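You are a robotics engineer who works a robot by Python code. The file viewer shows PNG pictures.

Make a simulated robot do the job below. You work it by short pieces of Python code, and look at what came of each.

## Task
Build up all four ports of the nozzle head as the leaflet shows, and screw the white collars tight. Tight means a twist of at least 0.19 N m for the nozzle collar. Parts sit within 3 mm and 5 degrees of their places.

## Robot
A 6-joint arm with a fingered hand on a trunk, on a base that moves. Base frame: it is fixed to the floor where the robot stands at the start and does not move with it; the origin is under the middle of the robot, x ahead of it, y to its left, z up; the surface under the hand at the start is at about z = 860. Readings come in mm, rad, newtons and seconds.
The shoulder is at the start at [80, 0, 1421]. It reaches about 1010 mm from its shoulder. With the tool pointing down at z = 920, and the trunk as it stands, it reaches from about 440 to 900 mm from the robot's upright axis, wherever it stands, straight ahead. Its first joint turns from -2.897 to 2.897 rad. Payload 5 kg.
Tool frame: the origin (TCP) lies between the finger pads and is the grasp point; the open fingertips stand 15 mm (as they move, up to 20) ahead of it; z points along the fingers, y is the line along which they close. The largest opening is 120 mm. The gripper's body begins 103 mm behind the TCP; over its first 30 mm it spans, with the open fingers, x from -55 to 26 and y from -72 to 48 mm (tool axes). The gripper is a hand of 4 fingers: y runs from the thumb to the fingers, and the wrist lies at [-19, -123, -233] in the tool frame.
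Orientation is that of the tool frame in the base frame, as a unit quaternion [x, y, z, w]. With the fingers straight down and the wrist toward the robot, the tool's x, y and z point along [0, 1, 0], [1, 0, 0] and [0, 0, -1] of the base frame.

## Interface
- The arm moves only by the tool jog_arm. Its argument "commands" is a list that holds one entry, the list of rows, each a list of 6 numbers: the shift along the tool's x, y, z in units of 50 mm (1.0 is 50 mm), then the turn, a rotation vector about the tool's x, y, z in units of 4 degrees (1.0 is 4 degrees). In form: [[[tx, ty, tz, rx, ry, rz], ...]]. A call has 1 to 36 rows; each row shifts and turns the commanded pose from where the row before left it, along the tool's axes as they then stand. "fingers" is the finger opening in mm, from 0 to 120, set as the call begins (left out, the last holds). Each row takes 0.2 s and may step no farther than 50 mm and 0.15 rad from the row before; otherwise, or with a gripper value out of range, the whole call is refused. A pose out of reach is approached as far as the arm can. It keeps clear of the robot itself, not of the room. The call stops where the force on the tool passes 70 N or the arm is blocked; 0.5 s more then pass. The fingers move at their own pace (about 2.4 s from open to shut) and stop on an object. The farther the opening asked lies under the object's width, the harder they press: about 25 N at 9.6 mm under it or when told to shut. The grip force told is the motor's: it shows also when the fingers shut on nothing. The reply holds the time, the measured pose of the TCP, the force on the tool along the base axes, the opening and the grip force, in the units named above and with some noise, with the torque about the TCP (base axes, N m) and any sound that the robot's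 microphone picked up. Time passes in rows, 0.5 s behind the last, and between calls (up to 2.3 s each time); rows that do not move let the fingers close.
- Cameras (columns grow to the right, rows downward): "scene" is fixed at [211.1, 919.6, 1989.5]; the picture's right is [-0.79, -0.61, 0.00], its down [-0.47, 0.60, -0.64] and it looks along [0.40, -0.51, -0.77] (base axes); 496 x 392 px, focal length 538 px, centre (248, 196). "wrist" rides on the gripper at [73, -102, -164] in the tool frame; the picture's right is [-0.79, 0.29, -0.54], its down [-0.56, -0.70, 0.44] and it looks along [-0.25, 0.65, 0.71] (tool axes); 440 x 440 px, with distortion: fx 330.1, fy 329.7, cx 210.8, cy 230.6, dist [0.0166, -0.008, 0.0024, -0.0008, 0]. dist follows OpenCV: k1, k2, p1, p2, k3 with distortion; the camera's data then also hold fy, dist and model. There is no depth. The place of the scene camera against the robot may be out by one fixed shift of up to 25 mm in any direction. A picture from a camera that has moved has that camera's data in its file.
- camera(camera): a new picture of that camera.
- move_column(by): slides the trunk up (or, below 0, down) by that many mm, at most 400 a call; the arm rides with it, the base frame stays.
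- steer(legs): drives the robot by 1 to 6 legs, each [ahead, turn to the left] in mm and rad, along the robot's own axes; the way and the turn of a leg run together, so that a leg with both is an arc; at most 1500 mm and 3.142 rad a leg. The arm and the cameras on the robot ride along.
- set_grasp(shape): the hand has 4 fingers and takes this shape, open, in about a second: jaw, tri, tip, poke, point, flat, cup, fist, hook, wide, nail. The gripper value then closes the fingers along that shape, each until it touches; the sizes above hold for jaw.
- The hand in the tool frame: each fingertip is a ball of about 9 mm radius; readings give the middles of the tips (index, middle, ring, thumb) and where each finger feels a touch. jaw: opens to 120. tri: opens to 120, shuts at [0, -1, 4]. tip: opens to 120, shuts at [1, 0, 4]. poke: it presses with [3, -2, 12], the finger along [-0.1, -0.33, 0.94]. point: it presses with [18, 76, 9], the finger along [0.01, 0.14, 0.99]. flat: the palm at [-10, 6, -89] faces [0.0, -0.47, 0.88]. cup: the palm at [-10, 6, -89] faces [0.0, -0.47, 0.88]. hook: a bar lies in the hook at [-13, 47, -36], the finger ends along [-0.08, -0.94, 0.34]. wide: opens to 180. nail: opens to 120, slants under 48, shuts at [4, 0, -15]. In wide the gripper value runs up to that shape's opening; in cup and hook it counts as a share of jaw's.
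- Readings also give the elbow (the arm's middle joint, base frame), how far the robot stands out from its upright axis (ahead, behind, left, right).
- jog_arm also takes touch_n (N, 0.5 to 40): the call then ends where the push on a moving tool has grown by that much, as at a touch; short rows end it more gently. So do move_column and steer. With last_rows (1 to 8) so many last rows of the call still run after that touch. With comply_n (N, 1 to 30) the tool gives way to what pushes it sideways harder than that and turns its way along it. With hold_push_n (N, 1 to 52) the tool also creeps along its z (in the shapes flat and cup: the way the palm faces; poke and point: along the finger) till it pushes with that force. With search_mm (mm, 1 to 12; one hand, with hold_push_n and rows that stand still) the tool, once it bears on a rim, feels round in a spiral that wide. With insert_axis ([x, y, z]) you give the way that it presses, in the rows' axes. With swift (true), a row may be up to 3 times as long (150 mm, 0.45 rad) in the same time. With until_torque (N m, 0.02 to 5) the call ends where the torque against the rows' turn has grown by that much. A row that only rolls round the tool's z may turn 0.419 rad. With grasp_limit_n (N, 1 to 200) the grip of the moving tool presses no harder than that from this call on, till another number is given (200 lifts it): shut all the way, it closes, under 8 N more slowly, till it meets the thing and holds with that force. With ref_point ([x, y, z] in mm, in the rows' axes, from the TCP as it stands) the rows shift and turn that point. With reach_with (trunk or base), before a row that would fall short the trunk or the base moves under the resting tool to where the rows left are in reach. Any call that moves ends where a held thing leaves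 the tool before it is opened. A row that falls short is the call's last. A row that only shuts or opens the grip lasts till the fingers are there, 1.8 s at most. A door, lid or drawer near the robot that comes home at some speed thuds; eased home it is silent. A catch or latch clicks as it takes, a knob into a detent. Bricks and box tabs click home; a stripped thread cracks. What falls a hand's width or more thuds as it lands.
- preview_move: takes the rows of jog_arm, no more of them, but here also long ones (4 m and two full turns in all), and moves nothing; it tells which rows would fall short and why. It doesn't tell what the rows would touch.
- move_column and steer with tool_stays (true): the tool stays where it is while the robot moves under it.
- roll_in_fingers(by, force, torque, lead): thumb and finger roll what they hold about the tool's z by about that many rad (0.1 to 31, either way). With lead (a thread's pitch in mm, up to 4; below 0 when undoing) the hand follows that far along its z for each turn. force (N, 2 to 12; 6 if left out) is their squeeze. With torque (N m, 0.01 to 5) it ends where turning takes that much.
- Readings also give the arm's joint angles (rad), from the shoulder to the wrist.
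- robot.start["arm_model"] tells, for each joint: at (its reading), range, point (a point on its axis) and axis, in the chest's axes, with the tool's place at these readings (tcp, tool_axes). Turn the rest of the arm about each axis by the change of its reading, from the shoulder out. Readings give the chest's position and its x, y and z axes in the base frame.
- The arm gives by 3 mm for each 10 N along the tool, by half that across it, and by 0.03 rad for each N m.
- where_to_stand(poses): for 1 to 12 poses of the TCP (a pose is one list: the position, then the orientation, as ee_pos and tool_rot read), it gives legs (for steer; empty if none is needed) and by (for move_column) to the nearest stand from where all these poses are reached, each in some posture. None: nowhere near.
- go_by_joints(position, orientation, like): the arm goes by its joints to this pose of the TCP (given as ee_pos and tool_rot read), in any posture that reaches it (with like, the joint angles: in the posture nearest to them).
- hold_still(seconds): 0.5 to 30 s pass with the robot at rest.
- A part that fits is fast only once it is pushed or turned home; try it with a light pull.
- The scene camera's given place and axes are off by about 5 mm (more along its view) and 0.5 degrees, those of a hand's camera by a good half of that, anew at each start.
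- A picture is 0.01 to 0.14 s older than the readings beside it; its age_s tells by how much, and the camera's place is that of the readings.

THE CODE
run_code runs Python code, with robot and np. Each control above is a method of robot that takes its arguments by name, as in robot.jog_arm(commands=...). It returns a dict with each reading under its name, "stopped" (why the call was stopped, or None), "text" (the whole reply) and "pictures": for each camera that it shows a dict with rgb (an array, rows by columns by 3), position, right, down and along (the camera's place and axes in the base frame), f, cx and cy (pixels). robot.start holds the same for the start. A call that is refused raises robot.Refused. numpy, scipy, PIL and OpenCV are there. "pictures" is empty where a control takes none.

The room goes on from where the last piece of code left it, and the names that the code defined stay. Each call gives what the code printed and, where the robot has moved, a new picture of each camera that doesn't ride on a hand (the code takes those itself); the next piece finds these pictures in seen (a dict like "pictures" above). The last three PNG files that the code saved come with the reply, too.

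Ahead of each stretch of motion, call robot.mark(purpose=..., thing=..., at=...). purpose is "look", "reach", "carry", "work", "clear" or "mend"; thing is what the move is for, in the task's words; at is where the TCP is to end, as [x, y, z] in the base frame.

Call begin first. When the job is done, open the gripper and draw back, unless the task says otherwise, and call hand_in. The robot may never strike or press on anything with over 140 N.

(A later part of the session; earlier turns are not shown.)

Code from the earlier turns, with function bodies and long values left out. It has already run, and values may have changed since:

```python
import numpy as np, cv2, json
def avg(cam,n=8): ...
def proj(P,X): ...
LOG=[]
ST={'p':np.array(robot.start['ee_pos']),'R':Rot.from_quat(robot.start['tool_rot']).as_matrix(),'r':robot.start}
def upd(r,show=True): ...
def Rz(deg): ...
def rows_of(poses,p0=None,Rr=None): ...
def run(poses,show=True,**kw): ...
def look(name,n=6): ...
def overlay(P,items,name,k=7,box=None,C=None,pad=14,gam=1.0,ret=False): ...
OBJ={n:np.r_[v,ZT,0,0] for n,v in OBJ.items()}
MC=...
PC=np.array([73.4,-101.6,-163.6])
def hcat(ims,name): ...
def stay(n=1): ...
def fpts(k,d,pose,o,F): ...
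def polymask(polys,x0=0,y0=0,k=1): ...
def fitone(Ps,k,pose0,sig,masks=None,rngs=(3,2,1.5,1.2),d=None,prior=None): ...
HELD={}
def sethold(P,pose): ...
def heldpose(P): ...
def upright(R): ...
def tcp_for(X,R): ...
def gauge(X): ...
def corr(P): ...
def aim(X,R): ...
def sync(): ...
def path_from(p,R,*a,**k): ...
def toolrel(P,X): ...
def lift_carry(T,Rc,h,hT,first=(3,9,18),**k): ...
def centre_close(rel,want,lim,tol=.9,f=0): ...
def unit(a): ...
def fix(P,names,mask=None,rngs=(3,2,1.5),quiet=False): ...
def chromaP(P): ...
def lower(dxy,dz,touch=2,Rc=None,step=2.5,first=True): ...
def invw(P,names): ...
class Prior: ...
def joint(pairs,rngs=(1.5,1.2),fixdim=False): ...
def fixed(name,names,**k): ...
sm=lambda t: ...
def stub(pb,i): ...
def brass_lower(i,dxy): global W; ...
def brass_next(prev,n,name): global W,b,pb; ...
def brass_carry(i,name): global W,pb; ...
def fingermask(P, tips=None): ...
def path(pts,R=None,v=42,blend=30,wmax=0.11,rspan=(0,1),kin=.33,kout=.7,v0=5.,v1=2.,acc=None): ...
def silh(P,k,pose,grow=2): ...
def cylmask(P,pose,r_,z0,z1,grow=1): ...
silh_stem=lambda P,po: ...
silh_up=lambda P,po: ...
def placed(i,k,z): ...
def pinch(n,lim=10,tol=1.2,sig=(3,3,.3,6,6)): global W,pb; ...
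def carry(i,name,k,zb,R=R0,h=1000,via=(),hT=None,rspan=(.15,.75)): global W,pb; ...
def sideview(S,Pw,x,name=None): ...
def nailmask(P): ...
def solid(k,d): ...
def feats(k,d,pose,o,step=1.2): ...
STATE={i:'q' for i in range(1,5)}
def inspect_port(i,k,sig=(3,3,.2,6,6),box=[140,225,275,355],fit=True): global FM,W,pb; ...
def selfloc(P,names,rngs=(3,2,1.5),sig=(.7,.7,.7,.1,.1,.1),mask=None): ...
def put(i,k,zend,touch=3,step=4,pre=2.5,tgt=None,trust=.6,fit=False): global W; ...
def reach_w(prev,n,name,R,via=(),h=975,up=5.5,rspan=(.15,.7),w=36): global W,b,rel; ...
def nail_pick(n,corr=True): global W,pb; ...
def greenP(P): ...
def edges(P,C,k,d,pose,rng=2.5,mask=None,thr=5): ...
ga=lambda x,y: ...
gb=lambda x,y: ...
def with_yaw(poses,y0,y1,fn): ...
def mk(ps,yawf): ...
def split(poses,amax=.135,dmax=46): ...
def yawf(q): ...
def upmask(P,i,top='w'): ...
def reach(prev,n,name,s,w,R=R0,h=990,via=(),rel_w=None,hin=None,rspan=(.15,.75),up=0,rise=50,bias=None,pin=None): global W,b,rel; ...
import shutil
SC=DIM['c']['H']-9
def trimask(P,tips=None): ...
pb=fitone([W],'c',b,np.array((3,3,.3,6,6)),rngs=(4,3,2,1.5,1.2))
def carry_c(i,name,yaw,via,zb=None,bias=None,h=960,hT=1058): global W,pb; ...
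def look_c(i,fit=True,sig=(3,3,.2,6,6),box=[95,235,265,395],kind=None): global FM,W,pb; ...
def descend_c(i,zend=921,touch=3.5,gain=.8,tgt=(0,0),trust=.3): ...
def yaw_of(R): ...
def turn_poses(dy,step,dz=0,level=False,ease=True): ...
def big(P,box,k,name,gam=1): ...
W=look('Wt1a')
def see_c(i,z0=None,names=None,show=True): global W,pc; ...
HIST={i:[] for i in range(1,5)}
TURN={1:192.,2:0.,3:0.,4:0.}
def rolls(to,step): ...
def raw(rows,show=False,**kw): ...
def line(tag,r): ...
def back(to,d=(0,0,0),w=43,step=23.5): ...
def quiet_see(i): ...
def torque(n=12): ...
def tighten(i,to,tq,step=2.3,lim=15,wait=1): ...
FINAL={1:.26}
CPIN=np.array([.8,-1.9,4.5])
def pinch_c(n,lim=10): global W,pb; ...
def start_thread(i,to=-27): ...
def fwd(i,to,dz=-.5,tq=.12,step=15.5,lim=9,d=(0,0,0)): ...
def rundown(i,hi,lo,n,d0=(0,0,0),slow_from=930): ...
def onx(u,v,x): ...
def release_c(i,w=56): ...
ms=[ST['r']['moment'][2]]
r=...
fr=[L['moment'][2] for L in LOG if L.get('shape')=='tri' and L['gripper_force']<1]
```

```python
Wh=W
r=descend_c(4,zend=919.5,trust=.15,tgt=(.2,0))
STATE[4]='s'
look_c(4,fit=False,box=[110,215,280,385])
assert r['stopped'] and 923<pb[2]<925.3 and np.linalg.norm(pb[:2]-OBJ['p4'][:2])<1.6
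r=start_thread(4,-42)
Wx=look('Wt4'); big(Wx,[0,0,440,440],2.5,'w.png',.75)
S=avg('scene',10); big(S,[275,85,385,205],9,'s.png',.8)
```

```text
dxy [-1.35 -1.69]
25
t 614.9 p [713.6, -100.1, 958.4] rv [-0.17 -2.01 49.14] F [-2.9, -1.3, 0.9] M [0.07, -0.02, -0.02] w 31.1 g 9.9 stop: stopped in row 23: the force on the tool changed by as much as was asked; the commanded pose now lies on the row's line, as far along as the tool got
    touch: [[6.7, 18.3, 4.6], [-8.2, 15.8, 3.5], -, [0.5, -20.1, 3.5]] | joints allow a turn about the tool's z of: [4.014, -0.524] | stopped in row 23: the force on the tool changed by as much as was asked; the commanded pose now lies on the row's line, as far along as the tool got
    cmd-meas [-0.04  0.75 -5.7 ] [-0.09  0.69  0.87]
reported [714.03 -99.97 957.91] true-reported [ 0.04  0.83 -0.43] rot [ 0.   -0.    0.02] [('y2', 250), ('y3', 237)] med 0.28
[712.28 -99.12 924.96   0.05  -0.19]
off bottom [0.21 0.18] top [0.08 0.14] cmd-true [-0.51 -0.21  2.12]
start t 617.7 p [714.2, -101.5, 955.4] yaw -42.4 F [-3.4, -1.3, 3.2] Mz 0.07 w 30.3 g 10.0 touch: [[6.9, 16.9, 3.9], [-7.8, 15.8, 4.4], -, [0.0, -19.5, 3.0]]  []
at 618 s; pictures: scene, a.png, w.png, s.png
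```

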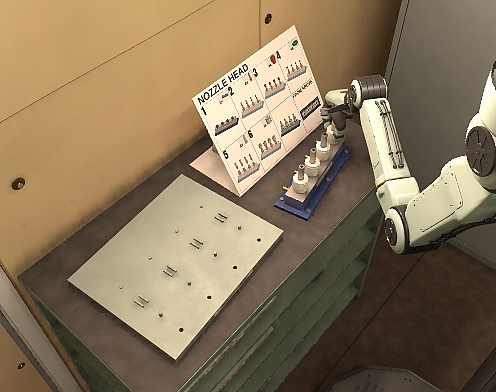

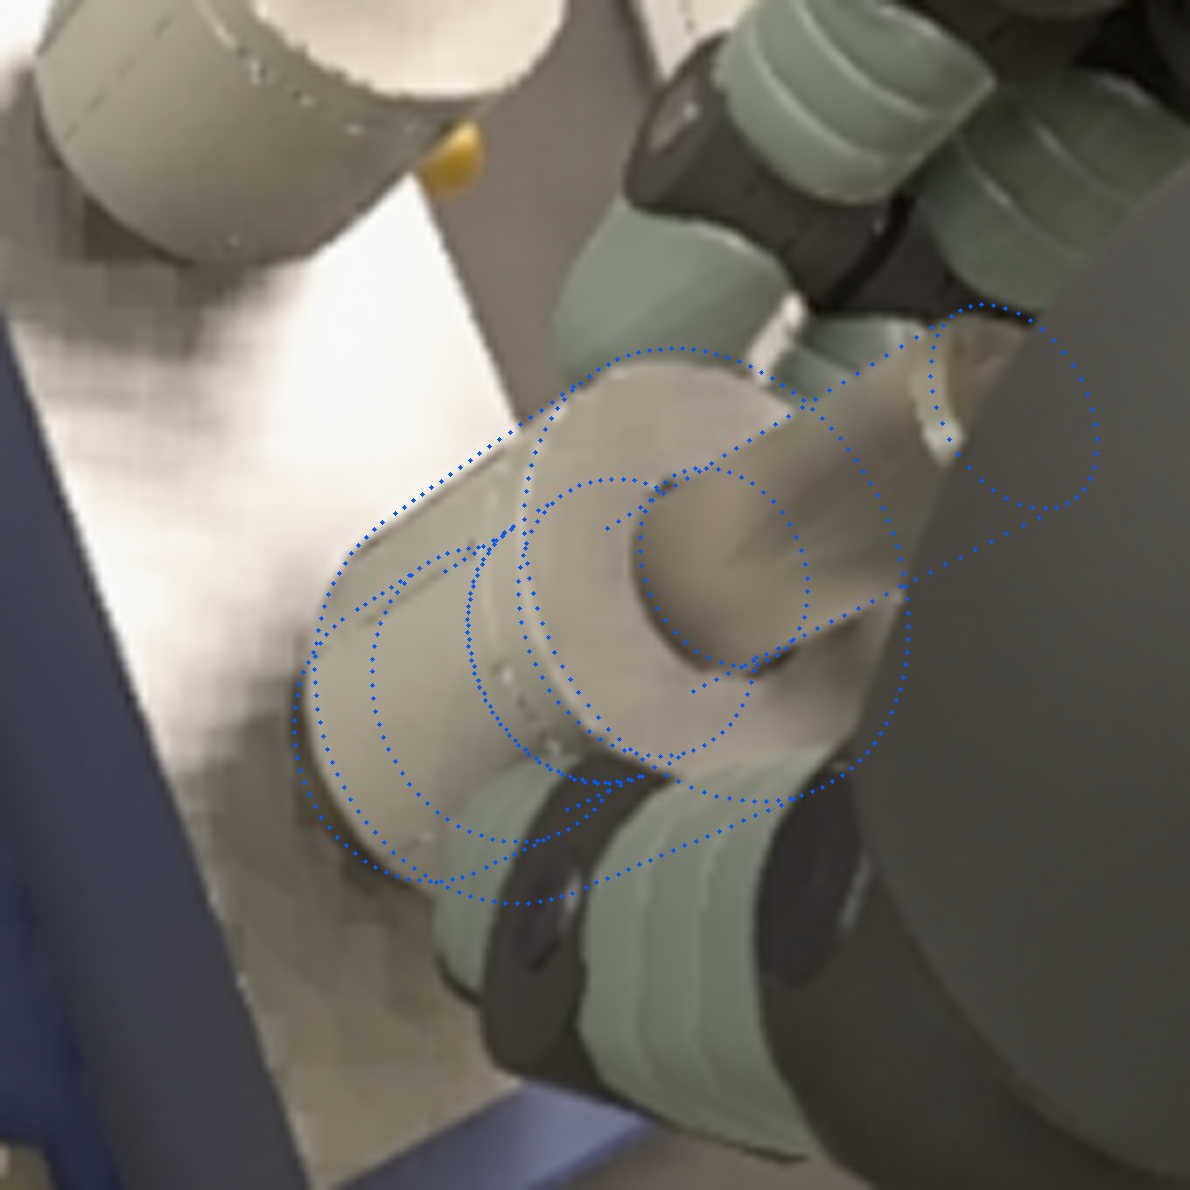

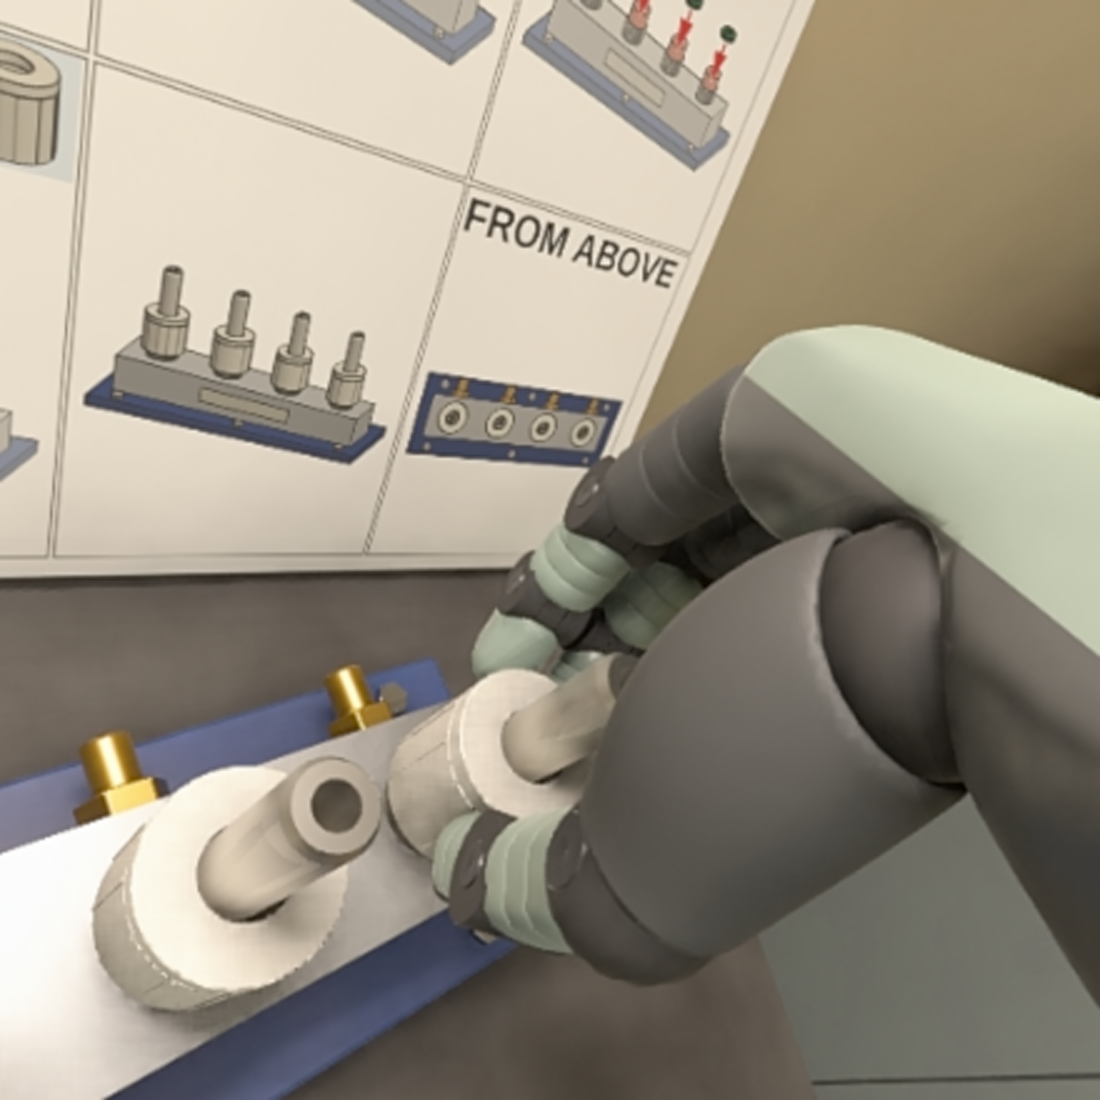

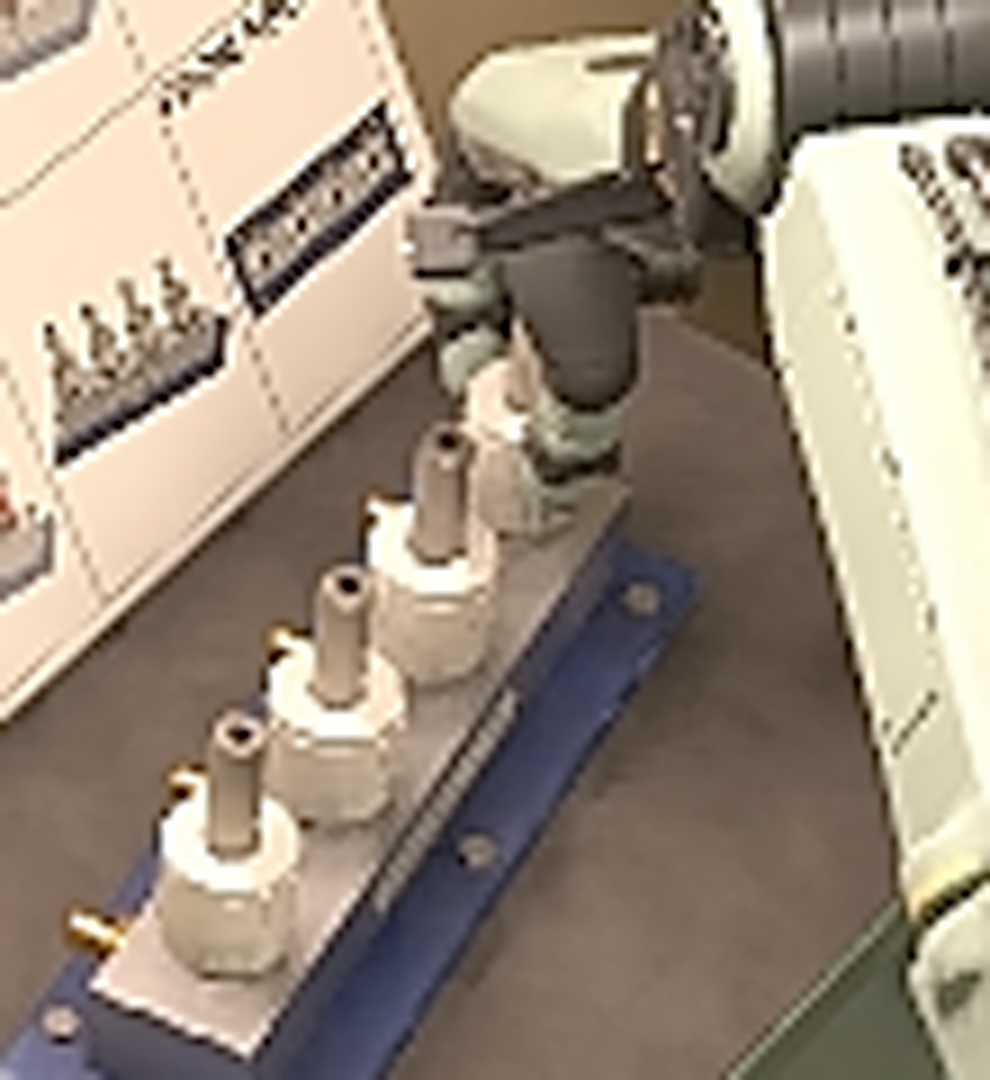

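```python
t=robot.preview_move(commands=[[[0,0,0,0,0,a/4] for a in rolls(56,23.5)]])['text']; print(t); assert t.startswith('every')
r=back(56,(-1.1,-.4,.8)); see_c(4,924); HIST[4].append((TURN[4],pc[2]))
```

```text
every row is in reach
fingertips at the last pose, as now bent (base frame): [[719.0, -77.0, 951.0], [737.0, -90.0, 950.0], [739.0, -124.0, 1032.0], [700.0, -125.0, 952.0]]
back t 621.5 p [715.2, -102.7, 955.8] yaw 55.3 F [0.7, 0.0, 0.9] Mz -0.02 w 43.3 g 0.2   []
reported [ 713.82 -102.71  956.41] true-reported [ 0.97  1.41 -0.6 ] rot [-0.08 -0.08  0.06] [('y1', 204), ('y2', 252), ('y3', 232)] med 0.34
c pose [711.78 -99.59 922.44   0.03   0.17] sd [0.28 0.22 0.56 0.28 0.25] n [136] med [0.21]
collar off [-0.29 -0.29] bottom 922.4383336742992 grip pt in tool [ 3.52 -0.32  4.98] cmd-true [-1.48  0.8   4.59]
at 621 s; pictures: scene, a.png
```

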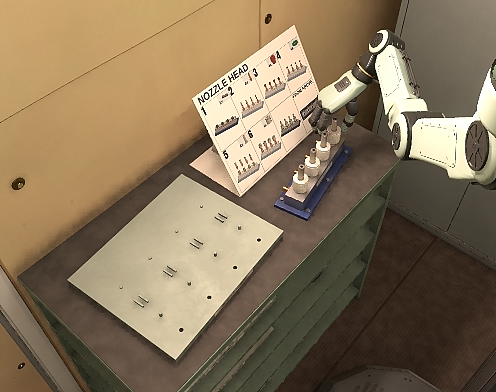

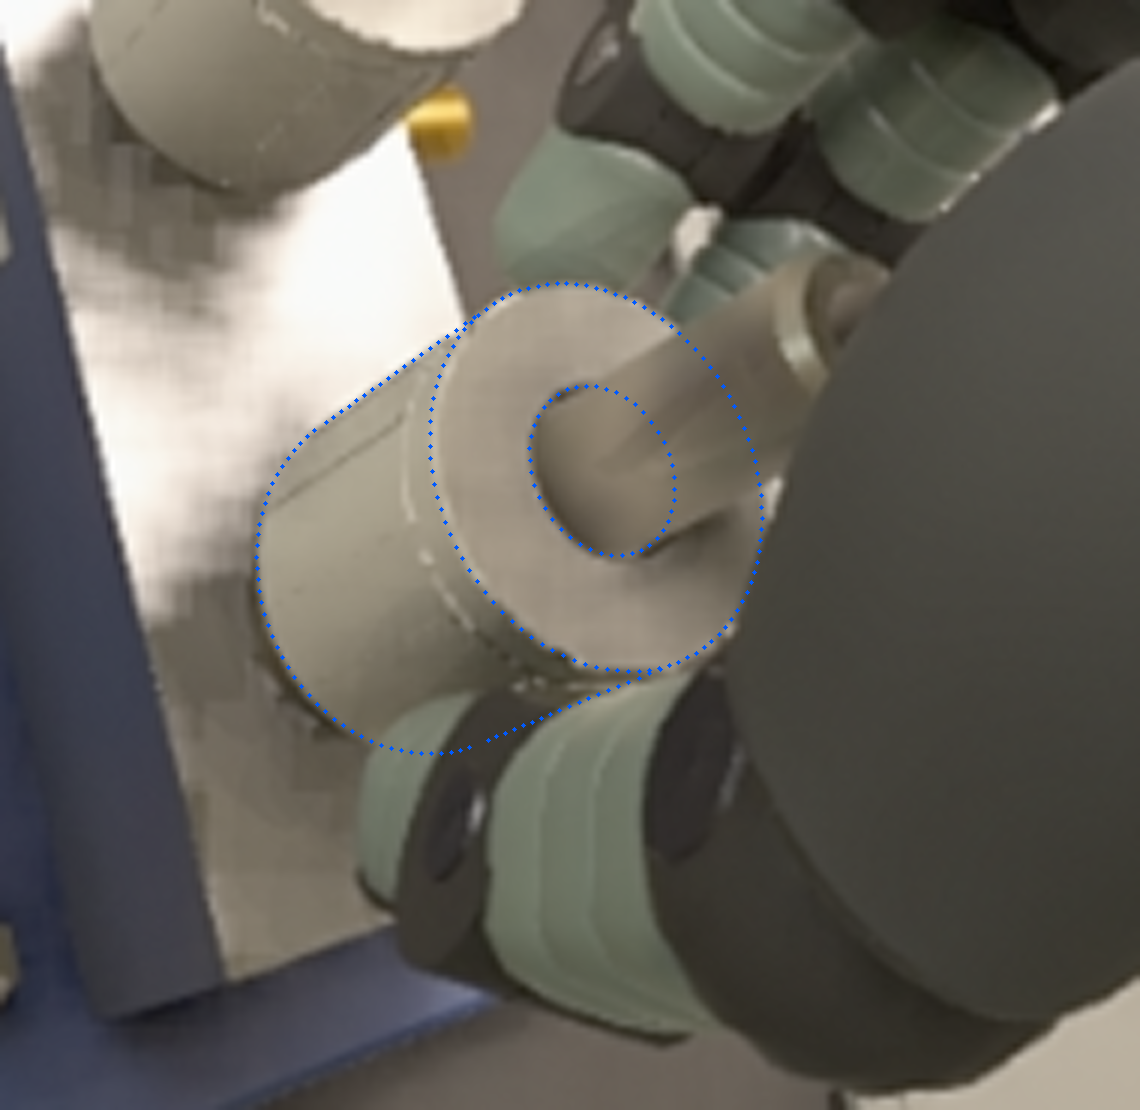

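```python
r=rundown(4,56,-42,14,d0=(-1.2,1.5,0),slow_from=920)
```

```text
fwd t 623.9 p [714.5, -102.7, 956.1] yaw -42.8 F [1.7, -0.4, 0.5] Mz 0.05 w 30.0 g 9.1 touch: [[9.0, 16.0, 5.3], [-8.3, 17.1, 4.4], -, [-2.0, -19.8, 3.2]]  []
back t 626.8 p [713.4, -99.1, 955.1] yaw 55.8 F [0.3, 0.7, -0.2] Mz 0.01 w 42.3 g 0.1   []
   turned 190 bottom 922.21 off [-0.07 -0.08] tilt [-0.02  0.07] in tool [ 1.47 -1.93  4.57]
fwd t 630.1 p [713.4, -100.4, 954.9] yaw -42.7 F [1.4, -1.1, 1.1] Mz 0.04 w 31.2 g 8.8 touch: [[8.6, 17.0, 4.8], [-11.0, 17.2, 4.7], -, [0.1, -19.5, 3.3]]  []
back t 633.0 p [713.8, -100.8, 956.3] yaw 55.5 F [0.1, 0.4, 1.1] Mz 0.0 w 43.6 g 0.0   []
   turned 288 bottom 921.55 off [-0.01 -0.57] tilt [-0.36 -0.07] in tool [ 1.27 -1.9   5.41]
fwd t 636.0 p [712.6, -101.8, 955.0] yaw -43.0 F [-0.9, -1.1, -0.3] Mz 0.05 w 30.3 g 8.6 touch: [[6.1, 18.0, 5.6], [-8.8, 16.9, 4.1], -, [0.9, -19.6, 2.8]]  []
back t 638.7 p [714.1, -101.1, 955.2] yaw 55.6 F [-0.4, -0.1, 0.5] Mz -0.02 w 42.6 g 0.1   []
   turned 387 bottom 920.85 off [-0.07 -0.37] tilt [-0.02  0.2 ] in tool [ 1.73 -1.56  5.82]
fwd t 641.6 p [713.5, -101.8, 954.3] yaw -42.6 F [1.4, 0.3, -0.3] Mz 0.02 w 29.4 g 9.1 touch: [[7.4, 16.4, 5.6], [-8.2, 16.8, 5.2], -, [-1.2, -18.8, 3.8]]  []
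back t 644.4 p [714.5, -101.0, 953.9] yaw 55.7 F [-0.8, 0.0, -0.2] Mz 0.02 w 42.1 g 0.2   []
   turned 485 bottom 920.81 off [ 0.03 -0.12] tilt [ 0.21 -0.1 ] in tool [ 1.59 -1.26  3.66]
fwd t 647.3 p [714.1, -101.3, 954.3] yaw -43.0 F [-0.8, -1.3, 0.0] Mz 0.02 w 28.8 g 7.3 touch: [[8.4, 15.4, 4.3], [-7.6, 16.8, 5.1], -, [-0.8, -18.8, 3.9]]  []
back t 650.0 p [714.5, -101.0, 953.0] yaw 55.7 F [0.0, 0.4, 0.6] Mz 0.01 w 43.3 g 0.0   []
   turned 583 bottom 920.11 off [-0.    0.14] tilt [ 0.1 -0. ] in tool [ 1.76 -2.08  4.8 ]
fwd t 653.0 p [713.8, -102.1, 953.9] yaw -42.8 F [-0.6, -0.4, -0.6] Mz 0.03 w 30.2 g 9.2 touch: [[8.9, 15.5, 5.2], [-6.9, 16.9, 3.7], -, [-0.8, -19.8, 2.9]]  []
back t 656.4 p [713.9, -101.1, 953.3] yaw 55.6 F [-0.9, -0.5, -0.8] Mz 0.02 w 43.3 g 0.0   []
   turned 682 bottom 919.52 off [-0.    0.07] tilt [ 0.18 -0.02] in tool [ 2.28 -1.03  4.84]
fwd t 659.9 p [713.1, -101.9, 951.8] yaw -42.5 F [-2.0, -4.3, -0.6] Mz -0.03 w 29.3 g 9.0 touch: [[10.0, 15.6, 5.7], [-7.1, 16.9, 3.6], -, [-1.1, -20.0, 3.6]]  []
back t 664.2 p [714.1, -100.9, 952.1] yaw 55.2 F [1.1, -0.8, -0.3] Mz 0.02 w 42.1 g 0.1   []
   turned 780 bottom 918.82 off [0.16 0.15] tilt [-0.15 -0.22] in tool [ 2.56 -2.09  4.99]
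fwd t 667.0 p [712.7, -102.8, 952.2] yaw -42.6 F [-0.1, -3.3, 0.2] Mz 0.04 w 30.5 g 9.4 touch: [[10.2, 14.8, 5.1], [-7.4, 16.8, 4.6], -, [-1.0, -21.0, 3.3]]  []
back t 670.4 p [713.6, -100.2, 950.9] yaw 55.6 F [0.7, 0.2, -0.3] Mz 0.03 w 42.8 g 0.1   []
   turned 878 bottom 918.43 off [0.16 0.14] tilt [-0.05 -0.1 ] in tool [ 1.67 -1.97  3.55]
fwd t 673.3 p [713.3, -101.2, 950.8] yaw -42.5 F [-0.3, -2.0, -0.6] Mz 0.04 w 31.8 g 9.7 touch: [[9.9, 16.3, 5.3], [-10.1, 15.8, 4.6], -, [0.5, -20.3, 3.5]]  []
back t 676.2 p [713.7, -101.0, 951.6] yaw 55.2 F [-0.6, 0.5, -0.5] Mz -0.01 w 43.4 g 0.0   []
   turned 976 bottom 918.04 off [ 0.01 -0.36] tilt [-0.24 -0.1 ] in tool [ 1.77 -1.61  4.73]
fwd t 679.6 p [713.3, -101.6, 950.6] yaw -42.9 F [-0.9, -2.7, -0.8] Mz 0.05 w 27.1 g 9.6 touch: [[8.0, 17.4, 5.6], [-9.4, 15.8, 5.8], -, [0.2, -19.6, 4.1]]  []
back t 682.6 p [714.7, -99.5, 950.4] yaw 55.5 F [0.9, 0.0, -0.1] Mz -0.01 w 42.3 g 0.0   []
   turned 1074 bottom 917.64 off [-0.06 -0.25] tilt [-0.1  -0.06] in tool [ 0.92 -2.37  4.48]
fwd t 686.3 p [713.6, -103.5, 950.8] yaw -14.7 F [-0.8, -1.2, 0.6] Mz 0.05 w 31.2 g 9.3 touch: [[9.4, 17.1, 3.7], [-8.4, 14.5, 4.4], -, [-0.2, -19.2, 3.4]] stopped in row 11: the torque grew by the amount asked; the commanded pose is now the measured one []
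at 686 s; pictures: scene, a.png
```

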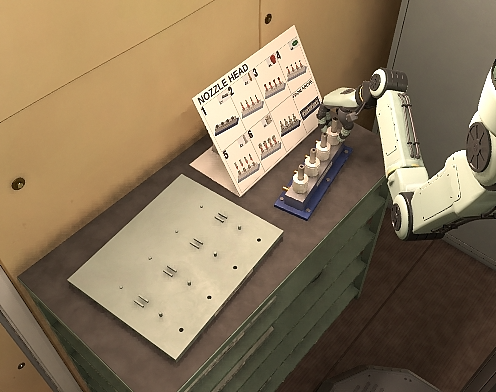

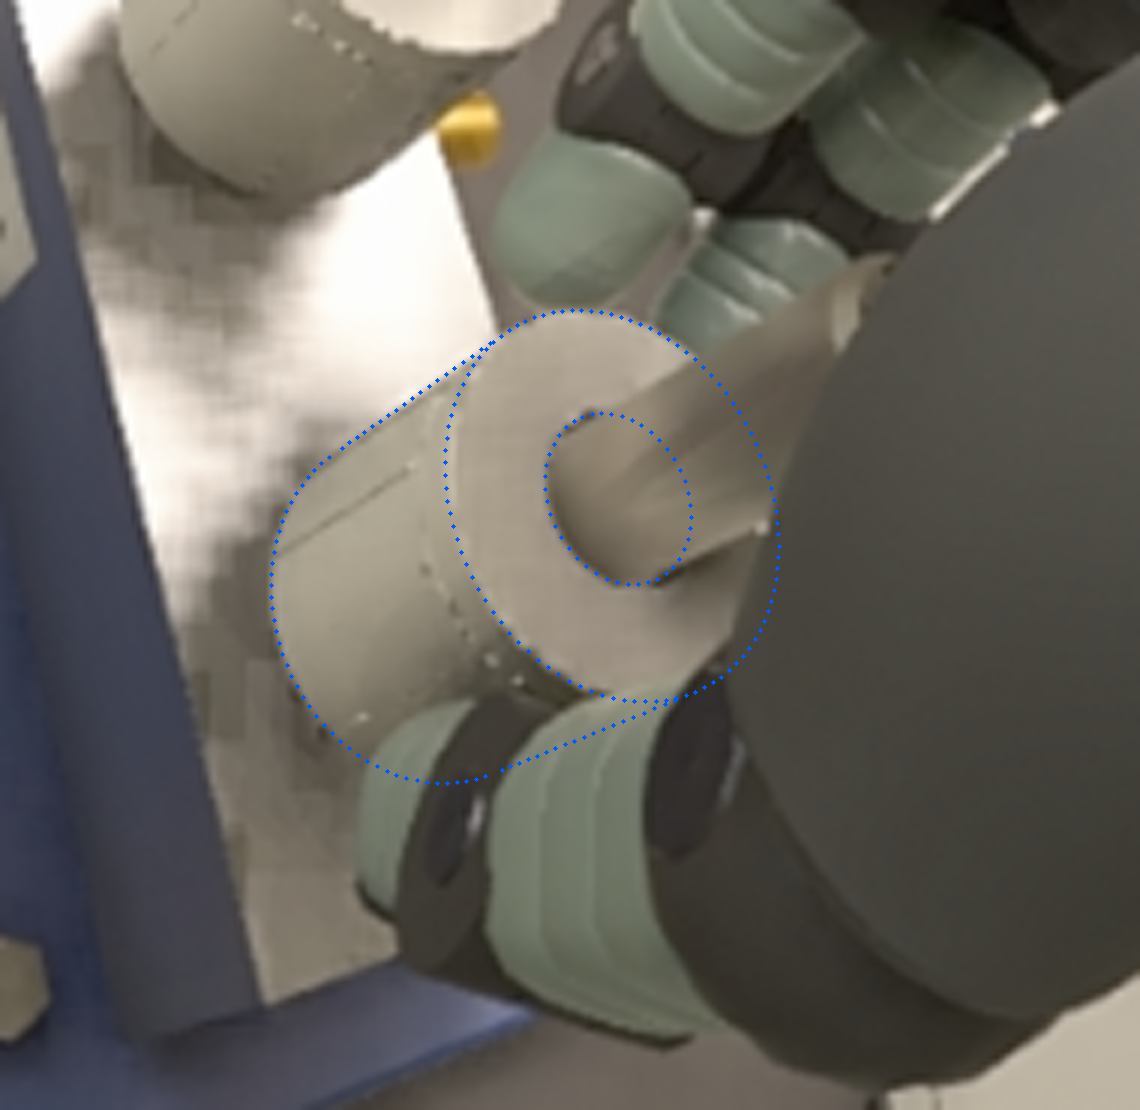

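```python
r=tighten(4,-43,.22)
ms=[r['moment'][2]]
for k in range(2):
    r=upd(robot.hold_still(seconds=.5),False); ms.append(r['moment'][2])
print(ms,np.mean(ms))
```

```text
tight t 689.9 p [714.0, -103.0, 950.7] yaw -28.9 F [-0.4, -0.7, 0.1] Mz 0.23 w 30.0 g 15.0 touch: [[8.3, 16.2, 3.6], [-7.9, 16.4, 3.8], -, [0.1, -20.2, 2.7]] stopped in row 9: the torque grew by the amount asked; the commanded pose is now the measured one []
[0.0, 0.02, 0.23] [[11.3, 21.6, 4.0], [-11.6, 21.4, 4.5], [-33.5, -5.1, -78.1], [-0.1, -26.8, 3.1]]
[0.23, 0.19, 0.25] 0.22333333333333336
at 691 s; pictures: scene
```

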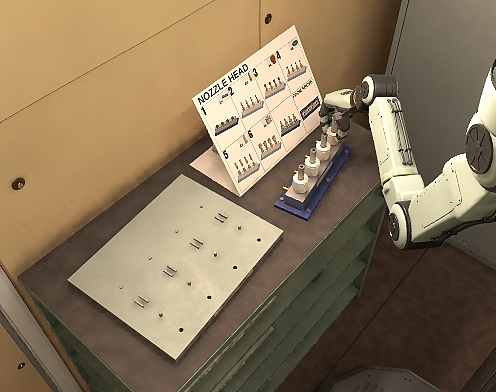

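```python
Wb4=look('Wtb4',12)
r=tighten(4,yaw_of(ST['cR'])-5.4,.15,step=1.8,lim=16,wait=0)
ms=[r['moment'][2]]
for k in range(2):
    r=upd(robot.hold_still(seconds=.5),False); ms.append(r['moment'][2])
print(ms,np.mean(ms))
Wa4=look('Wta4',12)
hcat([np.clip(cv2.resize(X['rgb'][240:370,140:270],None,fx=7,fy=7,interpolation=cv2.INTER_CUBIC),0,255).astype(np.uint8) for X in (Wb4,Wa4)],'a.png')
```

```text
tight t 691.7 p [713.3, -102.0, 951.4] yaw -34.0 F [-0.7, 0.7, -1.1] Mz 0.33 w 30.0 g 15.7 touch: [[8.0, 15.7, 4.1], [-8.8, 14.7, 4.6], -, [-0.1, -19.4, 3.2]]  []
[-0.02, -0.02, 0.33] [[11.3, 21.6, 4.0], [-11.6, 21.4, 4.5], [-33.5, -5.1, -78.1], [-1.1, -26.3, 2.3]]
[0.33, 0.29, 0.34] 0.32
at 693 s; pictures: scene, a.png
```

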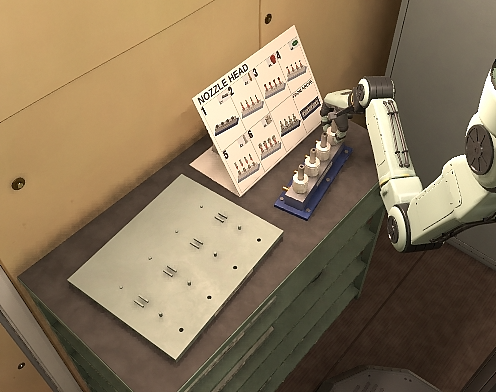

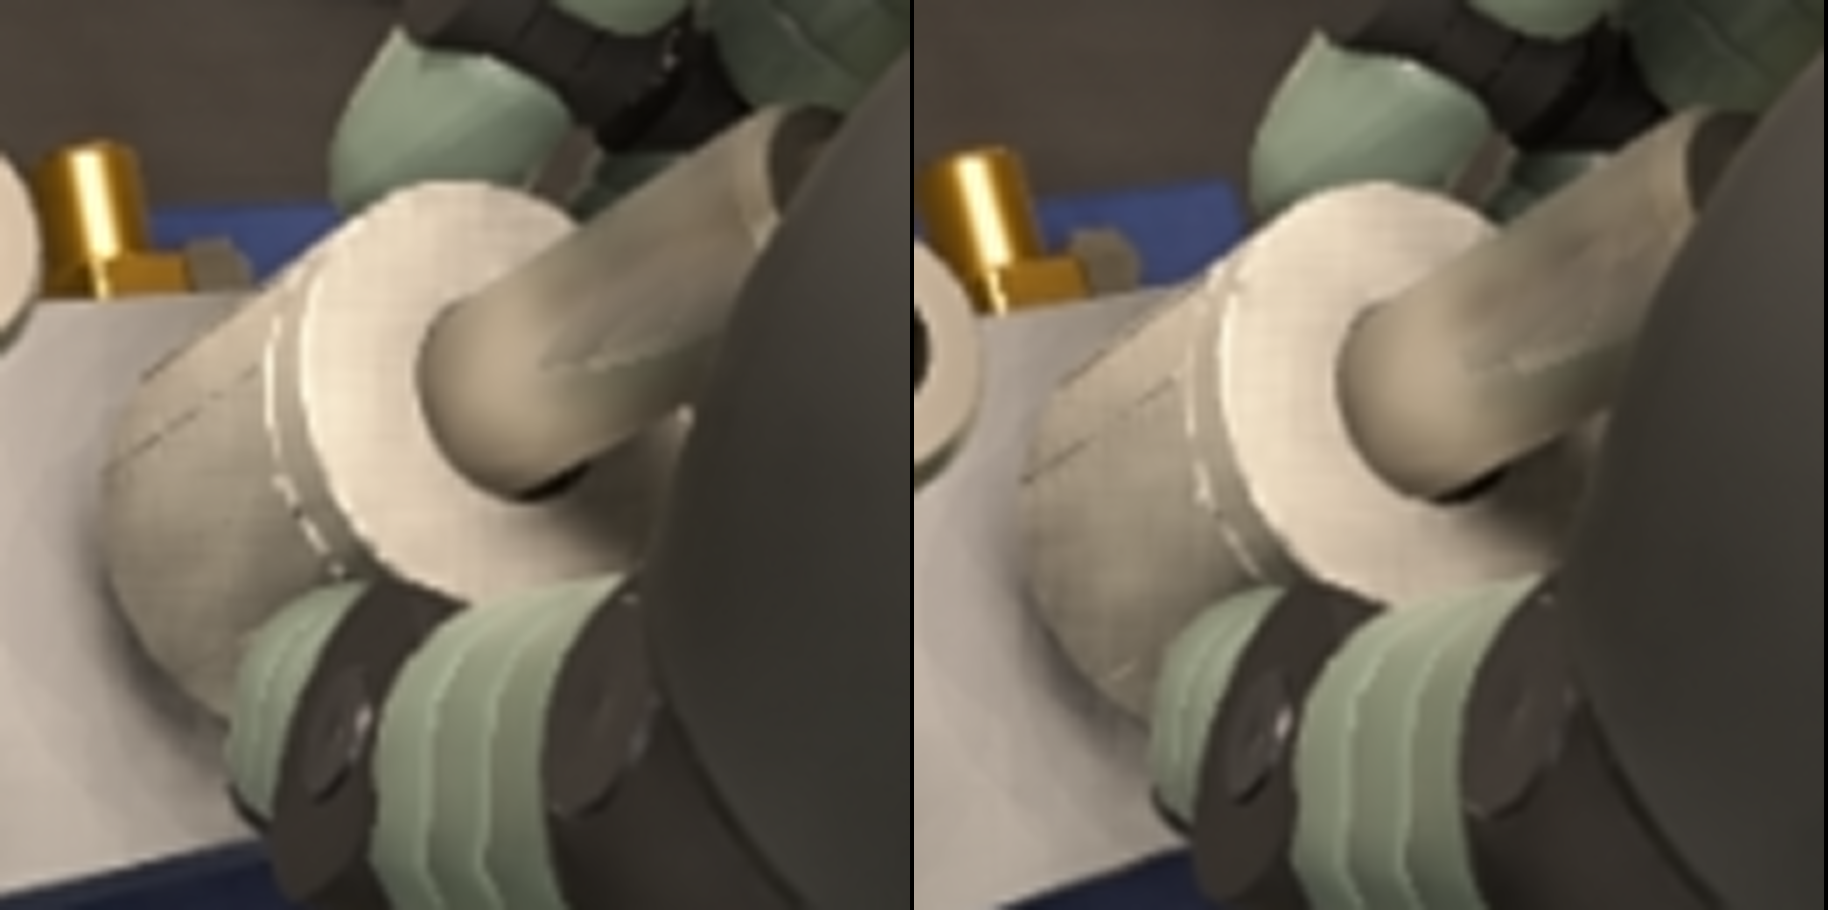

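```python
FINAL[4]=.32
V=dict(Wa4); V['tips']=np.array([[11,38,5],[-11,38,5],[-33,-8,-66],[0,-39,4.]]); M=trimask(V)
cv2.fillPoly(M8:=M.astype(np.uint8),[np.round(np.array([[480,590],[490,650],[560,700],[650,700],[760,540],[600,420]])/2.5).astype(np.int32)],1); M=cv2.dilate(M8,np.ones((7,7),np.uint8))>0
pts=np.array([np.r_[OBJ['p%d'%i][:2],z]+[dx,dy,0] for i in range(1,5) for z,rr in((918,20),(955,20),(999,8)) for dx,dy in((rr,0),(-rr,0),(0,rr),(0,-rr))])
best=[]
for yaw in (-34,-20,0,20):
  for x in (560,590,620):
    for y in (-160,-130,-100,-70):
      for z in (1060,1090):
        R=Rz(yaw); C={'position':np.array([x,y,z])+R@PC,'right':R@MC[:,0],'down':R@MC[:,1],'along':R@MC[:,2],**{k:V[k] for k in('f','fy','cx','cy','dist')}}
        U=proj(C,pts); ins=(U>2).all(1)&(U<437).all(1); ok=ins.copy(); ok[ins]=~M[U[ins,1].astype(int),U[ins,0].astype(int)]
        best.append((ok.mean(),-abs(yaw+34),-np.linalg.norm(np.array([x,y,z])-[713,-102,1040]),yaw,x,y,z))
for b_ in sorted(best,reverse=True)[:8]: print(np.round(b_,2))
```

```text
[   1.    -54.   -144.89   20.    590.   -160.   1090.  ]
[   0.98  -54.   -110.33   20.    620.    -70.   1090.  ]
[   0.98  -54.   -137.45   20.    590.   -160.   1060.  ]
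[   0.96  -54.   -109.24   20.    620.   -130.   1090.  ]
[   0.96  -54.   -171.09   20.    560.   -160.   1090.  ]
[   0.94  -54.   -105.61   20.    620.   -100.   1090.  ]
[   0.94  -54.   -164.84   20.    560.   -160.   1060.  ]
[   0.92  -54.   -111.41   20.    620.   -160.   1060.  ]
at 693 s; pictures: none, as the robot has not moved
```

```python
robot.mark(purpose='clear',thing='white collar on port 4',at=[615.,-75.,1090.])
r=run(stay(1),fingers=56); STATE[4]='y'; sync()
p=ST['cp'].copy()
o=path([np.r_[p[:2],1058],np.array([615,-75,1090.])],Rz(20),blend=35,rspan=(.38,1),v1=4,kin=.5,wmax=.14)
t=robot.preview_move(commands=[rows_of(o)])['text']; print(t,len(o)); assert t.startswith('every')
r=run(o)
W=look('Wend',16); W['mask']=trimask(W); fix(W,['y1','y2','y3','y4'],rngs=(5,3,2,1.5))
overlay(W,[('y',OBJ['p%d'%i]) for i in range(1,5)],'a.png',5,gam=.8)
S=avg('scene',16); big(S,[0,0,496,392],3,'s.png')
```

```text
t 694.6 p [713.3, -102.2, 951.3] rv [  0.16  -0.66 -34.46] F [0.0, -0.1, -1.1] M [-0.01, -0.01, -0.02] w 56.6 g 0.1 stop: None
    mean force: [-0.04, 0.16, 0.23] | joints allow a turn about the tool's z of: [2.443, -1.92]
    cmd-meas [ 0.7 -0.8 -0.6] [ 0.09 -0.1   0.14]
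every row is in reach
fingertips at the last pose, as now bent (base frame): [[646.0, -52.0, 1085.0], [654.0, -72.0, 1085.0], [619.0, -108.0, 1156.0], [579.0, -88.0, 1087.0]] 13
t 697.8 p [615.1, -76.1, 1088.9] rv [ 0.   -0.16 19.7 ] F [-0.4, -0.3, -0.6] M [0.02, -0.03, 0.01] w 56.6 g 0.1 stop: None
    joints allow a turn about the tool's z of: [2.094, 0.0]
    cmd-meas [-0.1  1.1  1.1] [-0.03  0.16  0.3 ]
reported [ 617.1   -74.27 1088.95] true-reported [ 0.02  0.03 -0.58] rot [-0.06  0.02  0.09] [('y1', 246), ('y2', 252), ('y3', 251), ('y4', 251)] med 0.2
at 698 s; pictures: scene, a.png, s.png
```

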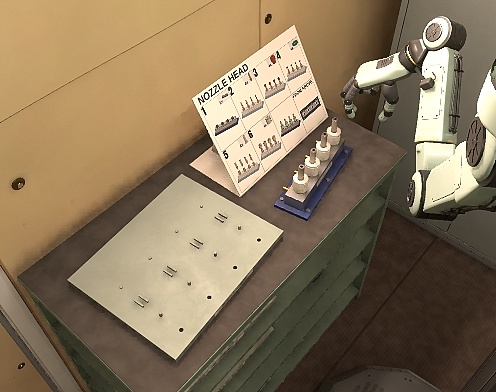

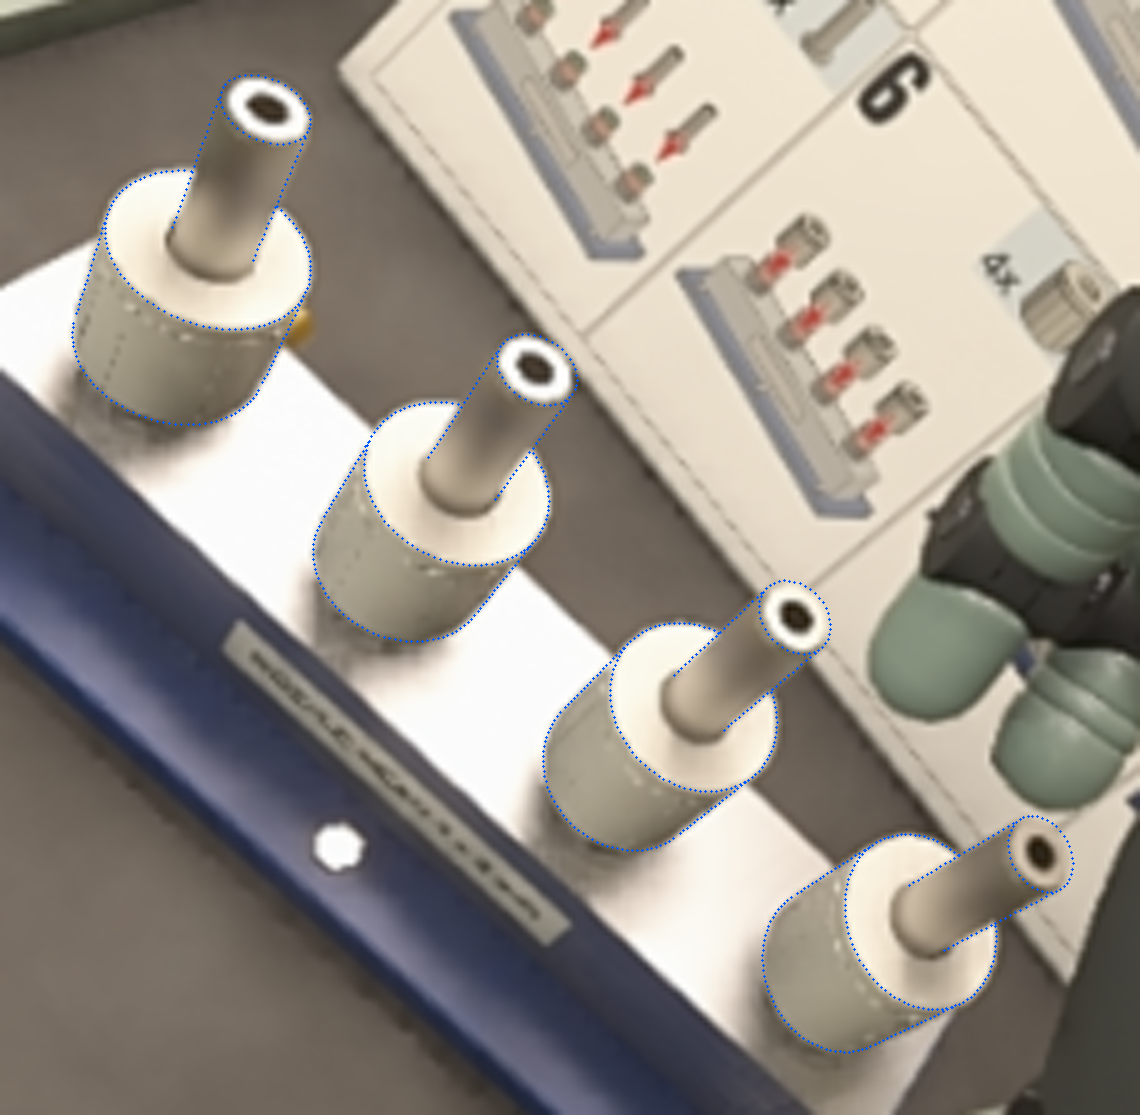

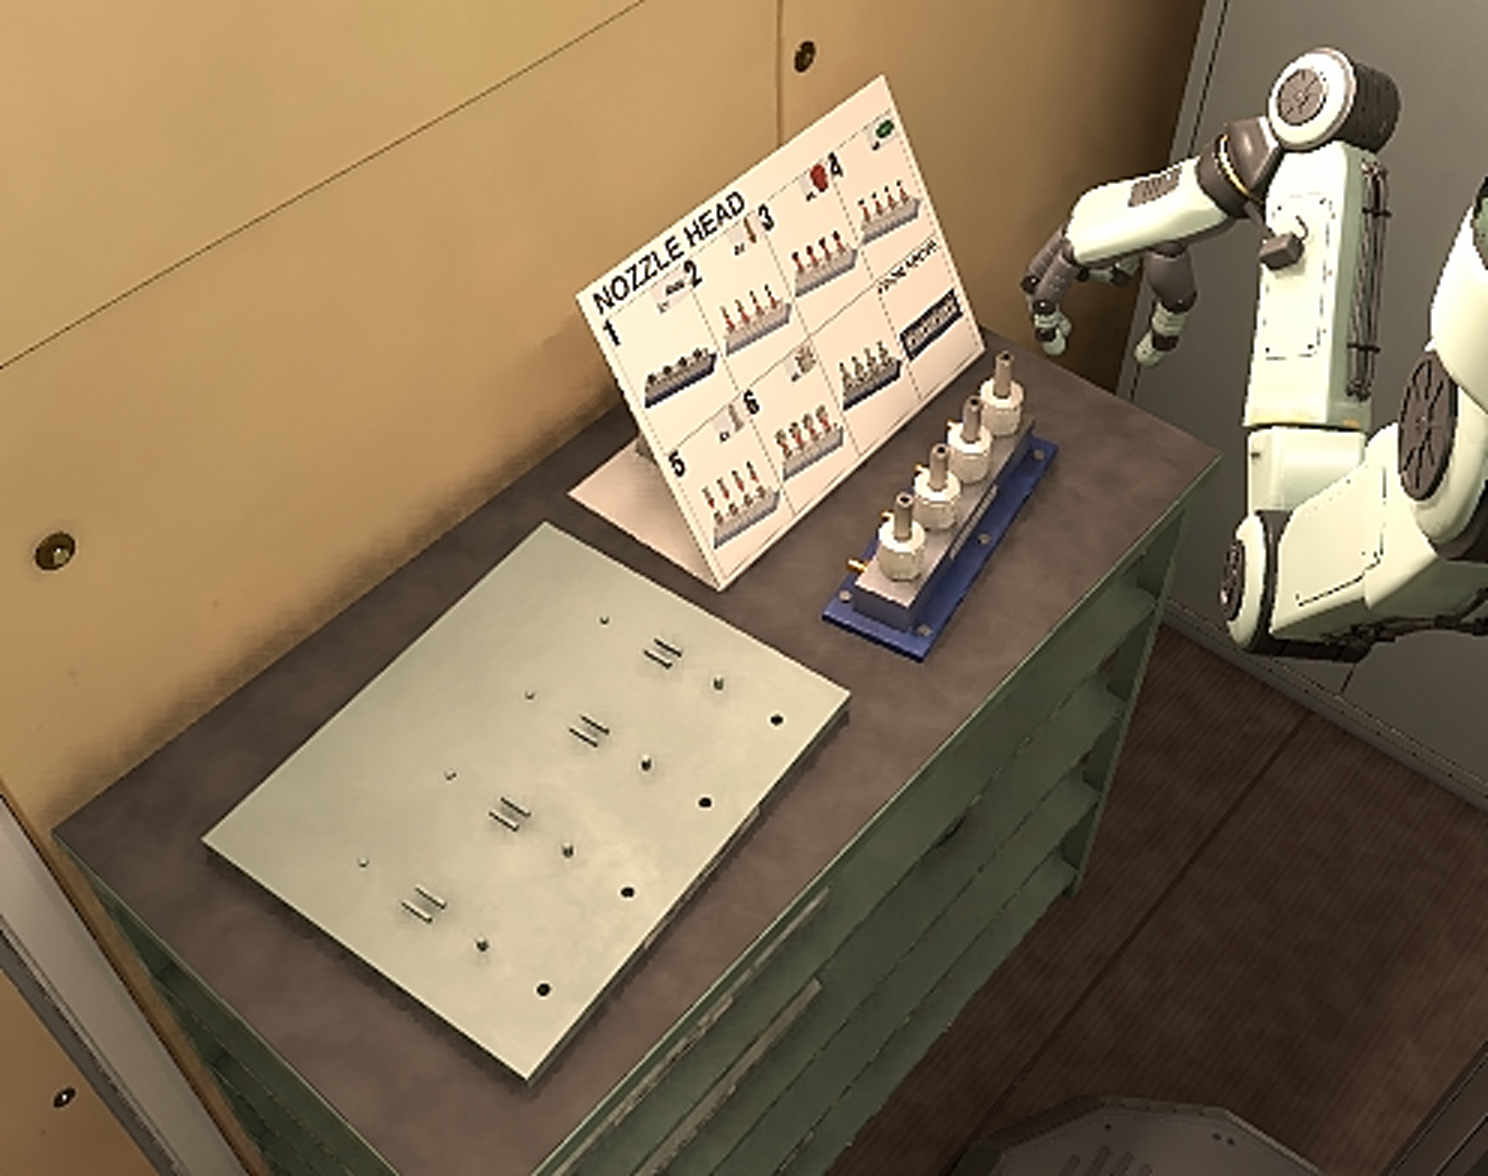

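```python
for i in range(1,5):
    x=fitone([W],'y',OBJ['p%d'%i],np.array([2,2,2,4,4]),[W['mask']]); print(i,'off',x[:3]-OBJ['p%d'%i][:3],'tilt',x[3:])
A=robot.start['pictures']['scene']['rgb'].astype(np.float32); B=S['rgb']
d=np.abs(cv2.GaussianBlur(A,(3,3),0)-cv2.GaussianBlur(B*A.mean()/B.mean(),(3,3),0)).max(2)
hcat([np.clip(cv2.resize(A,None,fx=2,fy=2),0,255).astype(np.uint8),np.clip(cv2.resize(np.repeat(d[...,None],3,2)*4,None,fx=1.9,fy=1.9),0,255).astype(np.uint8)],'d.png')
print([ (L['clock'],l) for L in LOG for l in L['text'].split('\n') if any(w in l.lower() for w in('sound','thud','crack','click'))])
print('max force',max(np.linalg.norm(L['contact_force']) for L in LOG))
```

```text
y pose [684.25 102.89 910.04   0.43   0.56] sd [0.47 0.38 0.82 0.24 0.28] n [243] med [0.18]
1 off [-0.4   0.24  0.39] tilt [0.43 0.56]
y pose [693.63  35.31 909.79  -0.18   0.2 ] sd [0.51 0.25 0.89 0.22 0.3 ] n [244] med [0.22]
2 off [-0.15 -0.03  0.15] tilt [-0.18  0.2 ]
y pose [702.87 -31.97 909.41   0.11   0.2 ] sd [0.55 0.17 0.9  0.2  0.35] n [244] med [0.18]
3 off [-0.05  0.01 -0.23] tilt [0.11 0.2 ]
y pose [711.42 -99.59 910.19  -0.38   0.25] sd [0.57 0.22 0.9  0.19 0.34] n [245] med [0.16]
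4 off [-0.65 -0.29  0.54] tilt [-0.38  0.25]
[]
max force 5.028916384272063
at 698 s; pictures: d.png
```

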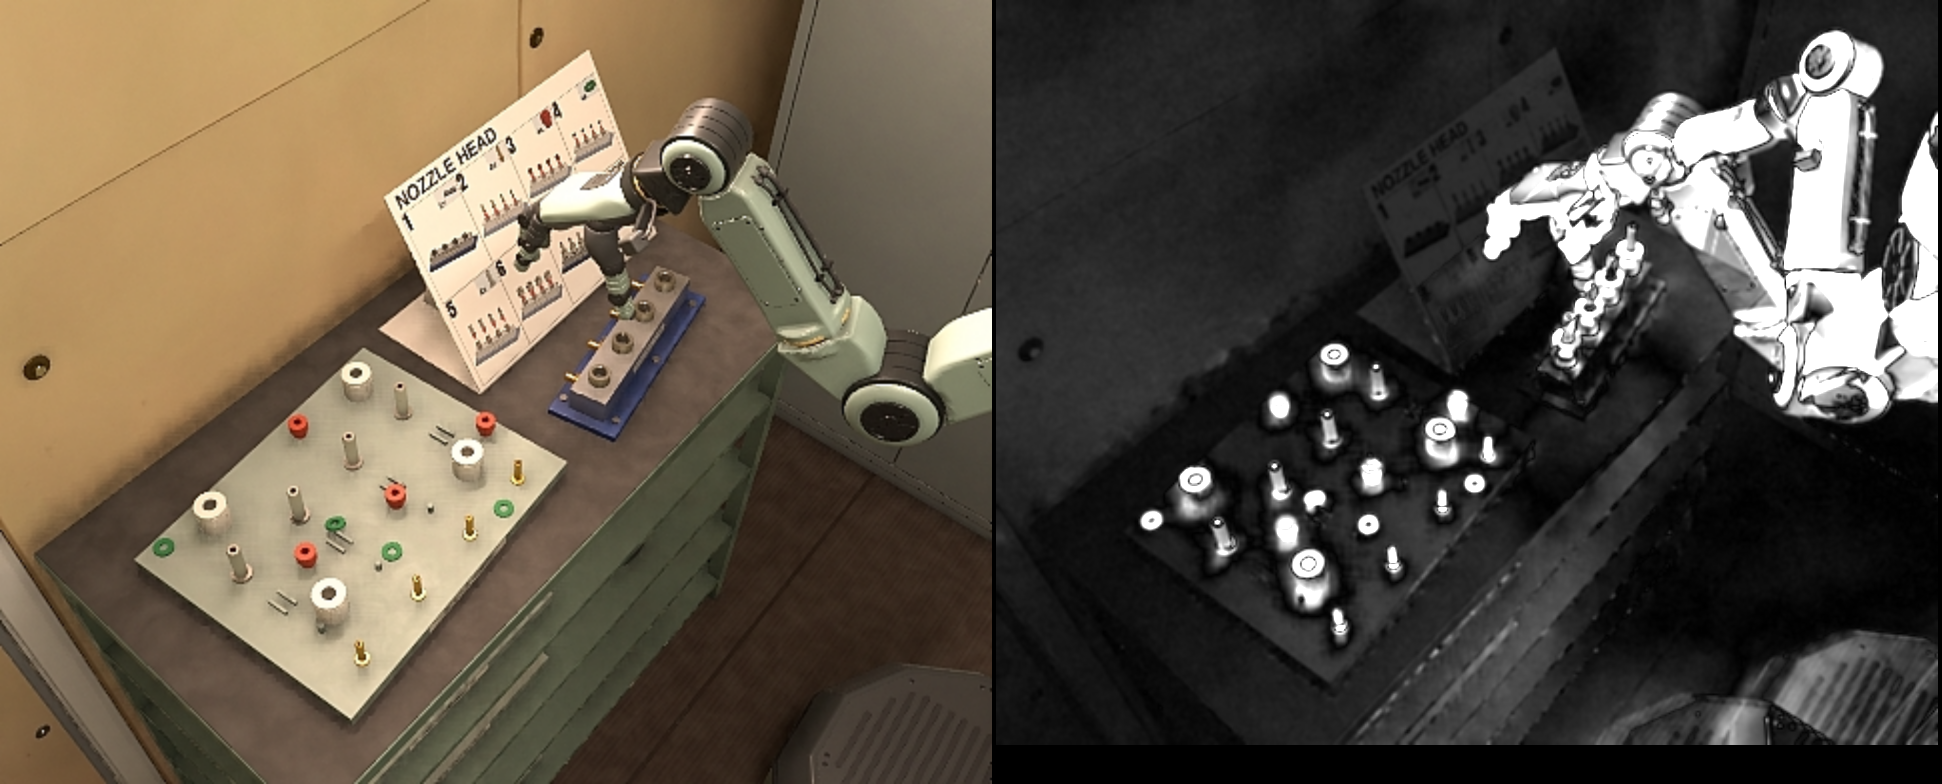

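Request:
hand_in()

```text
Handed in.
```

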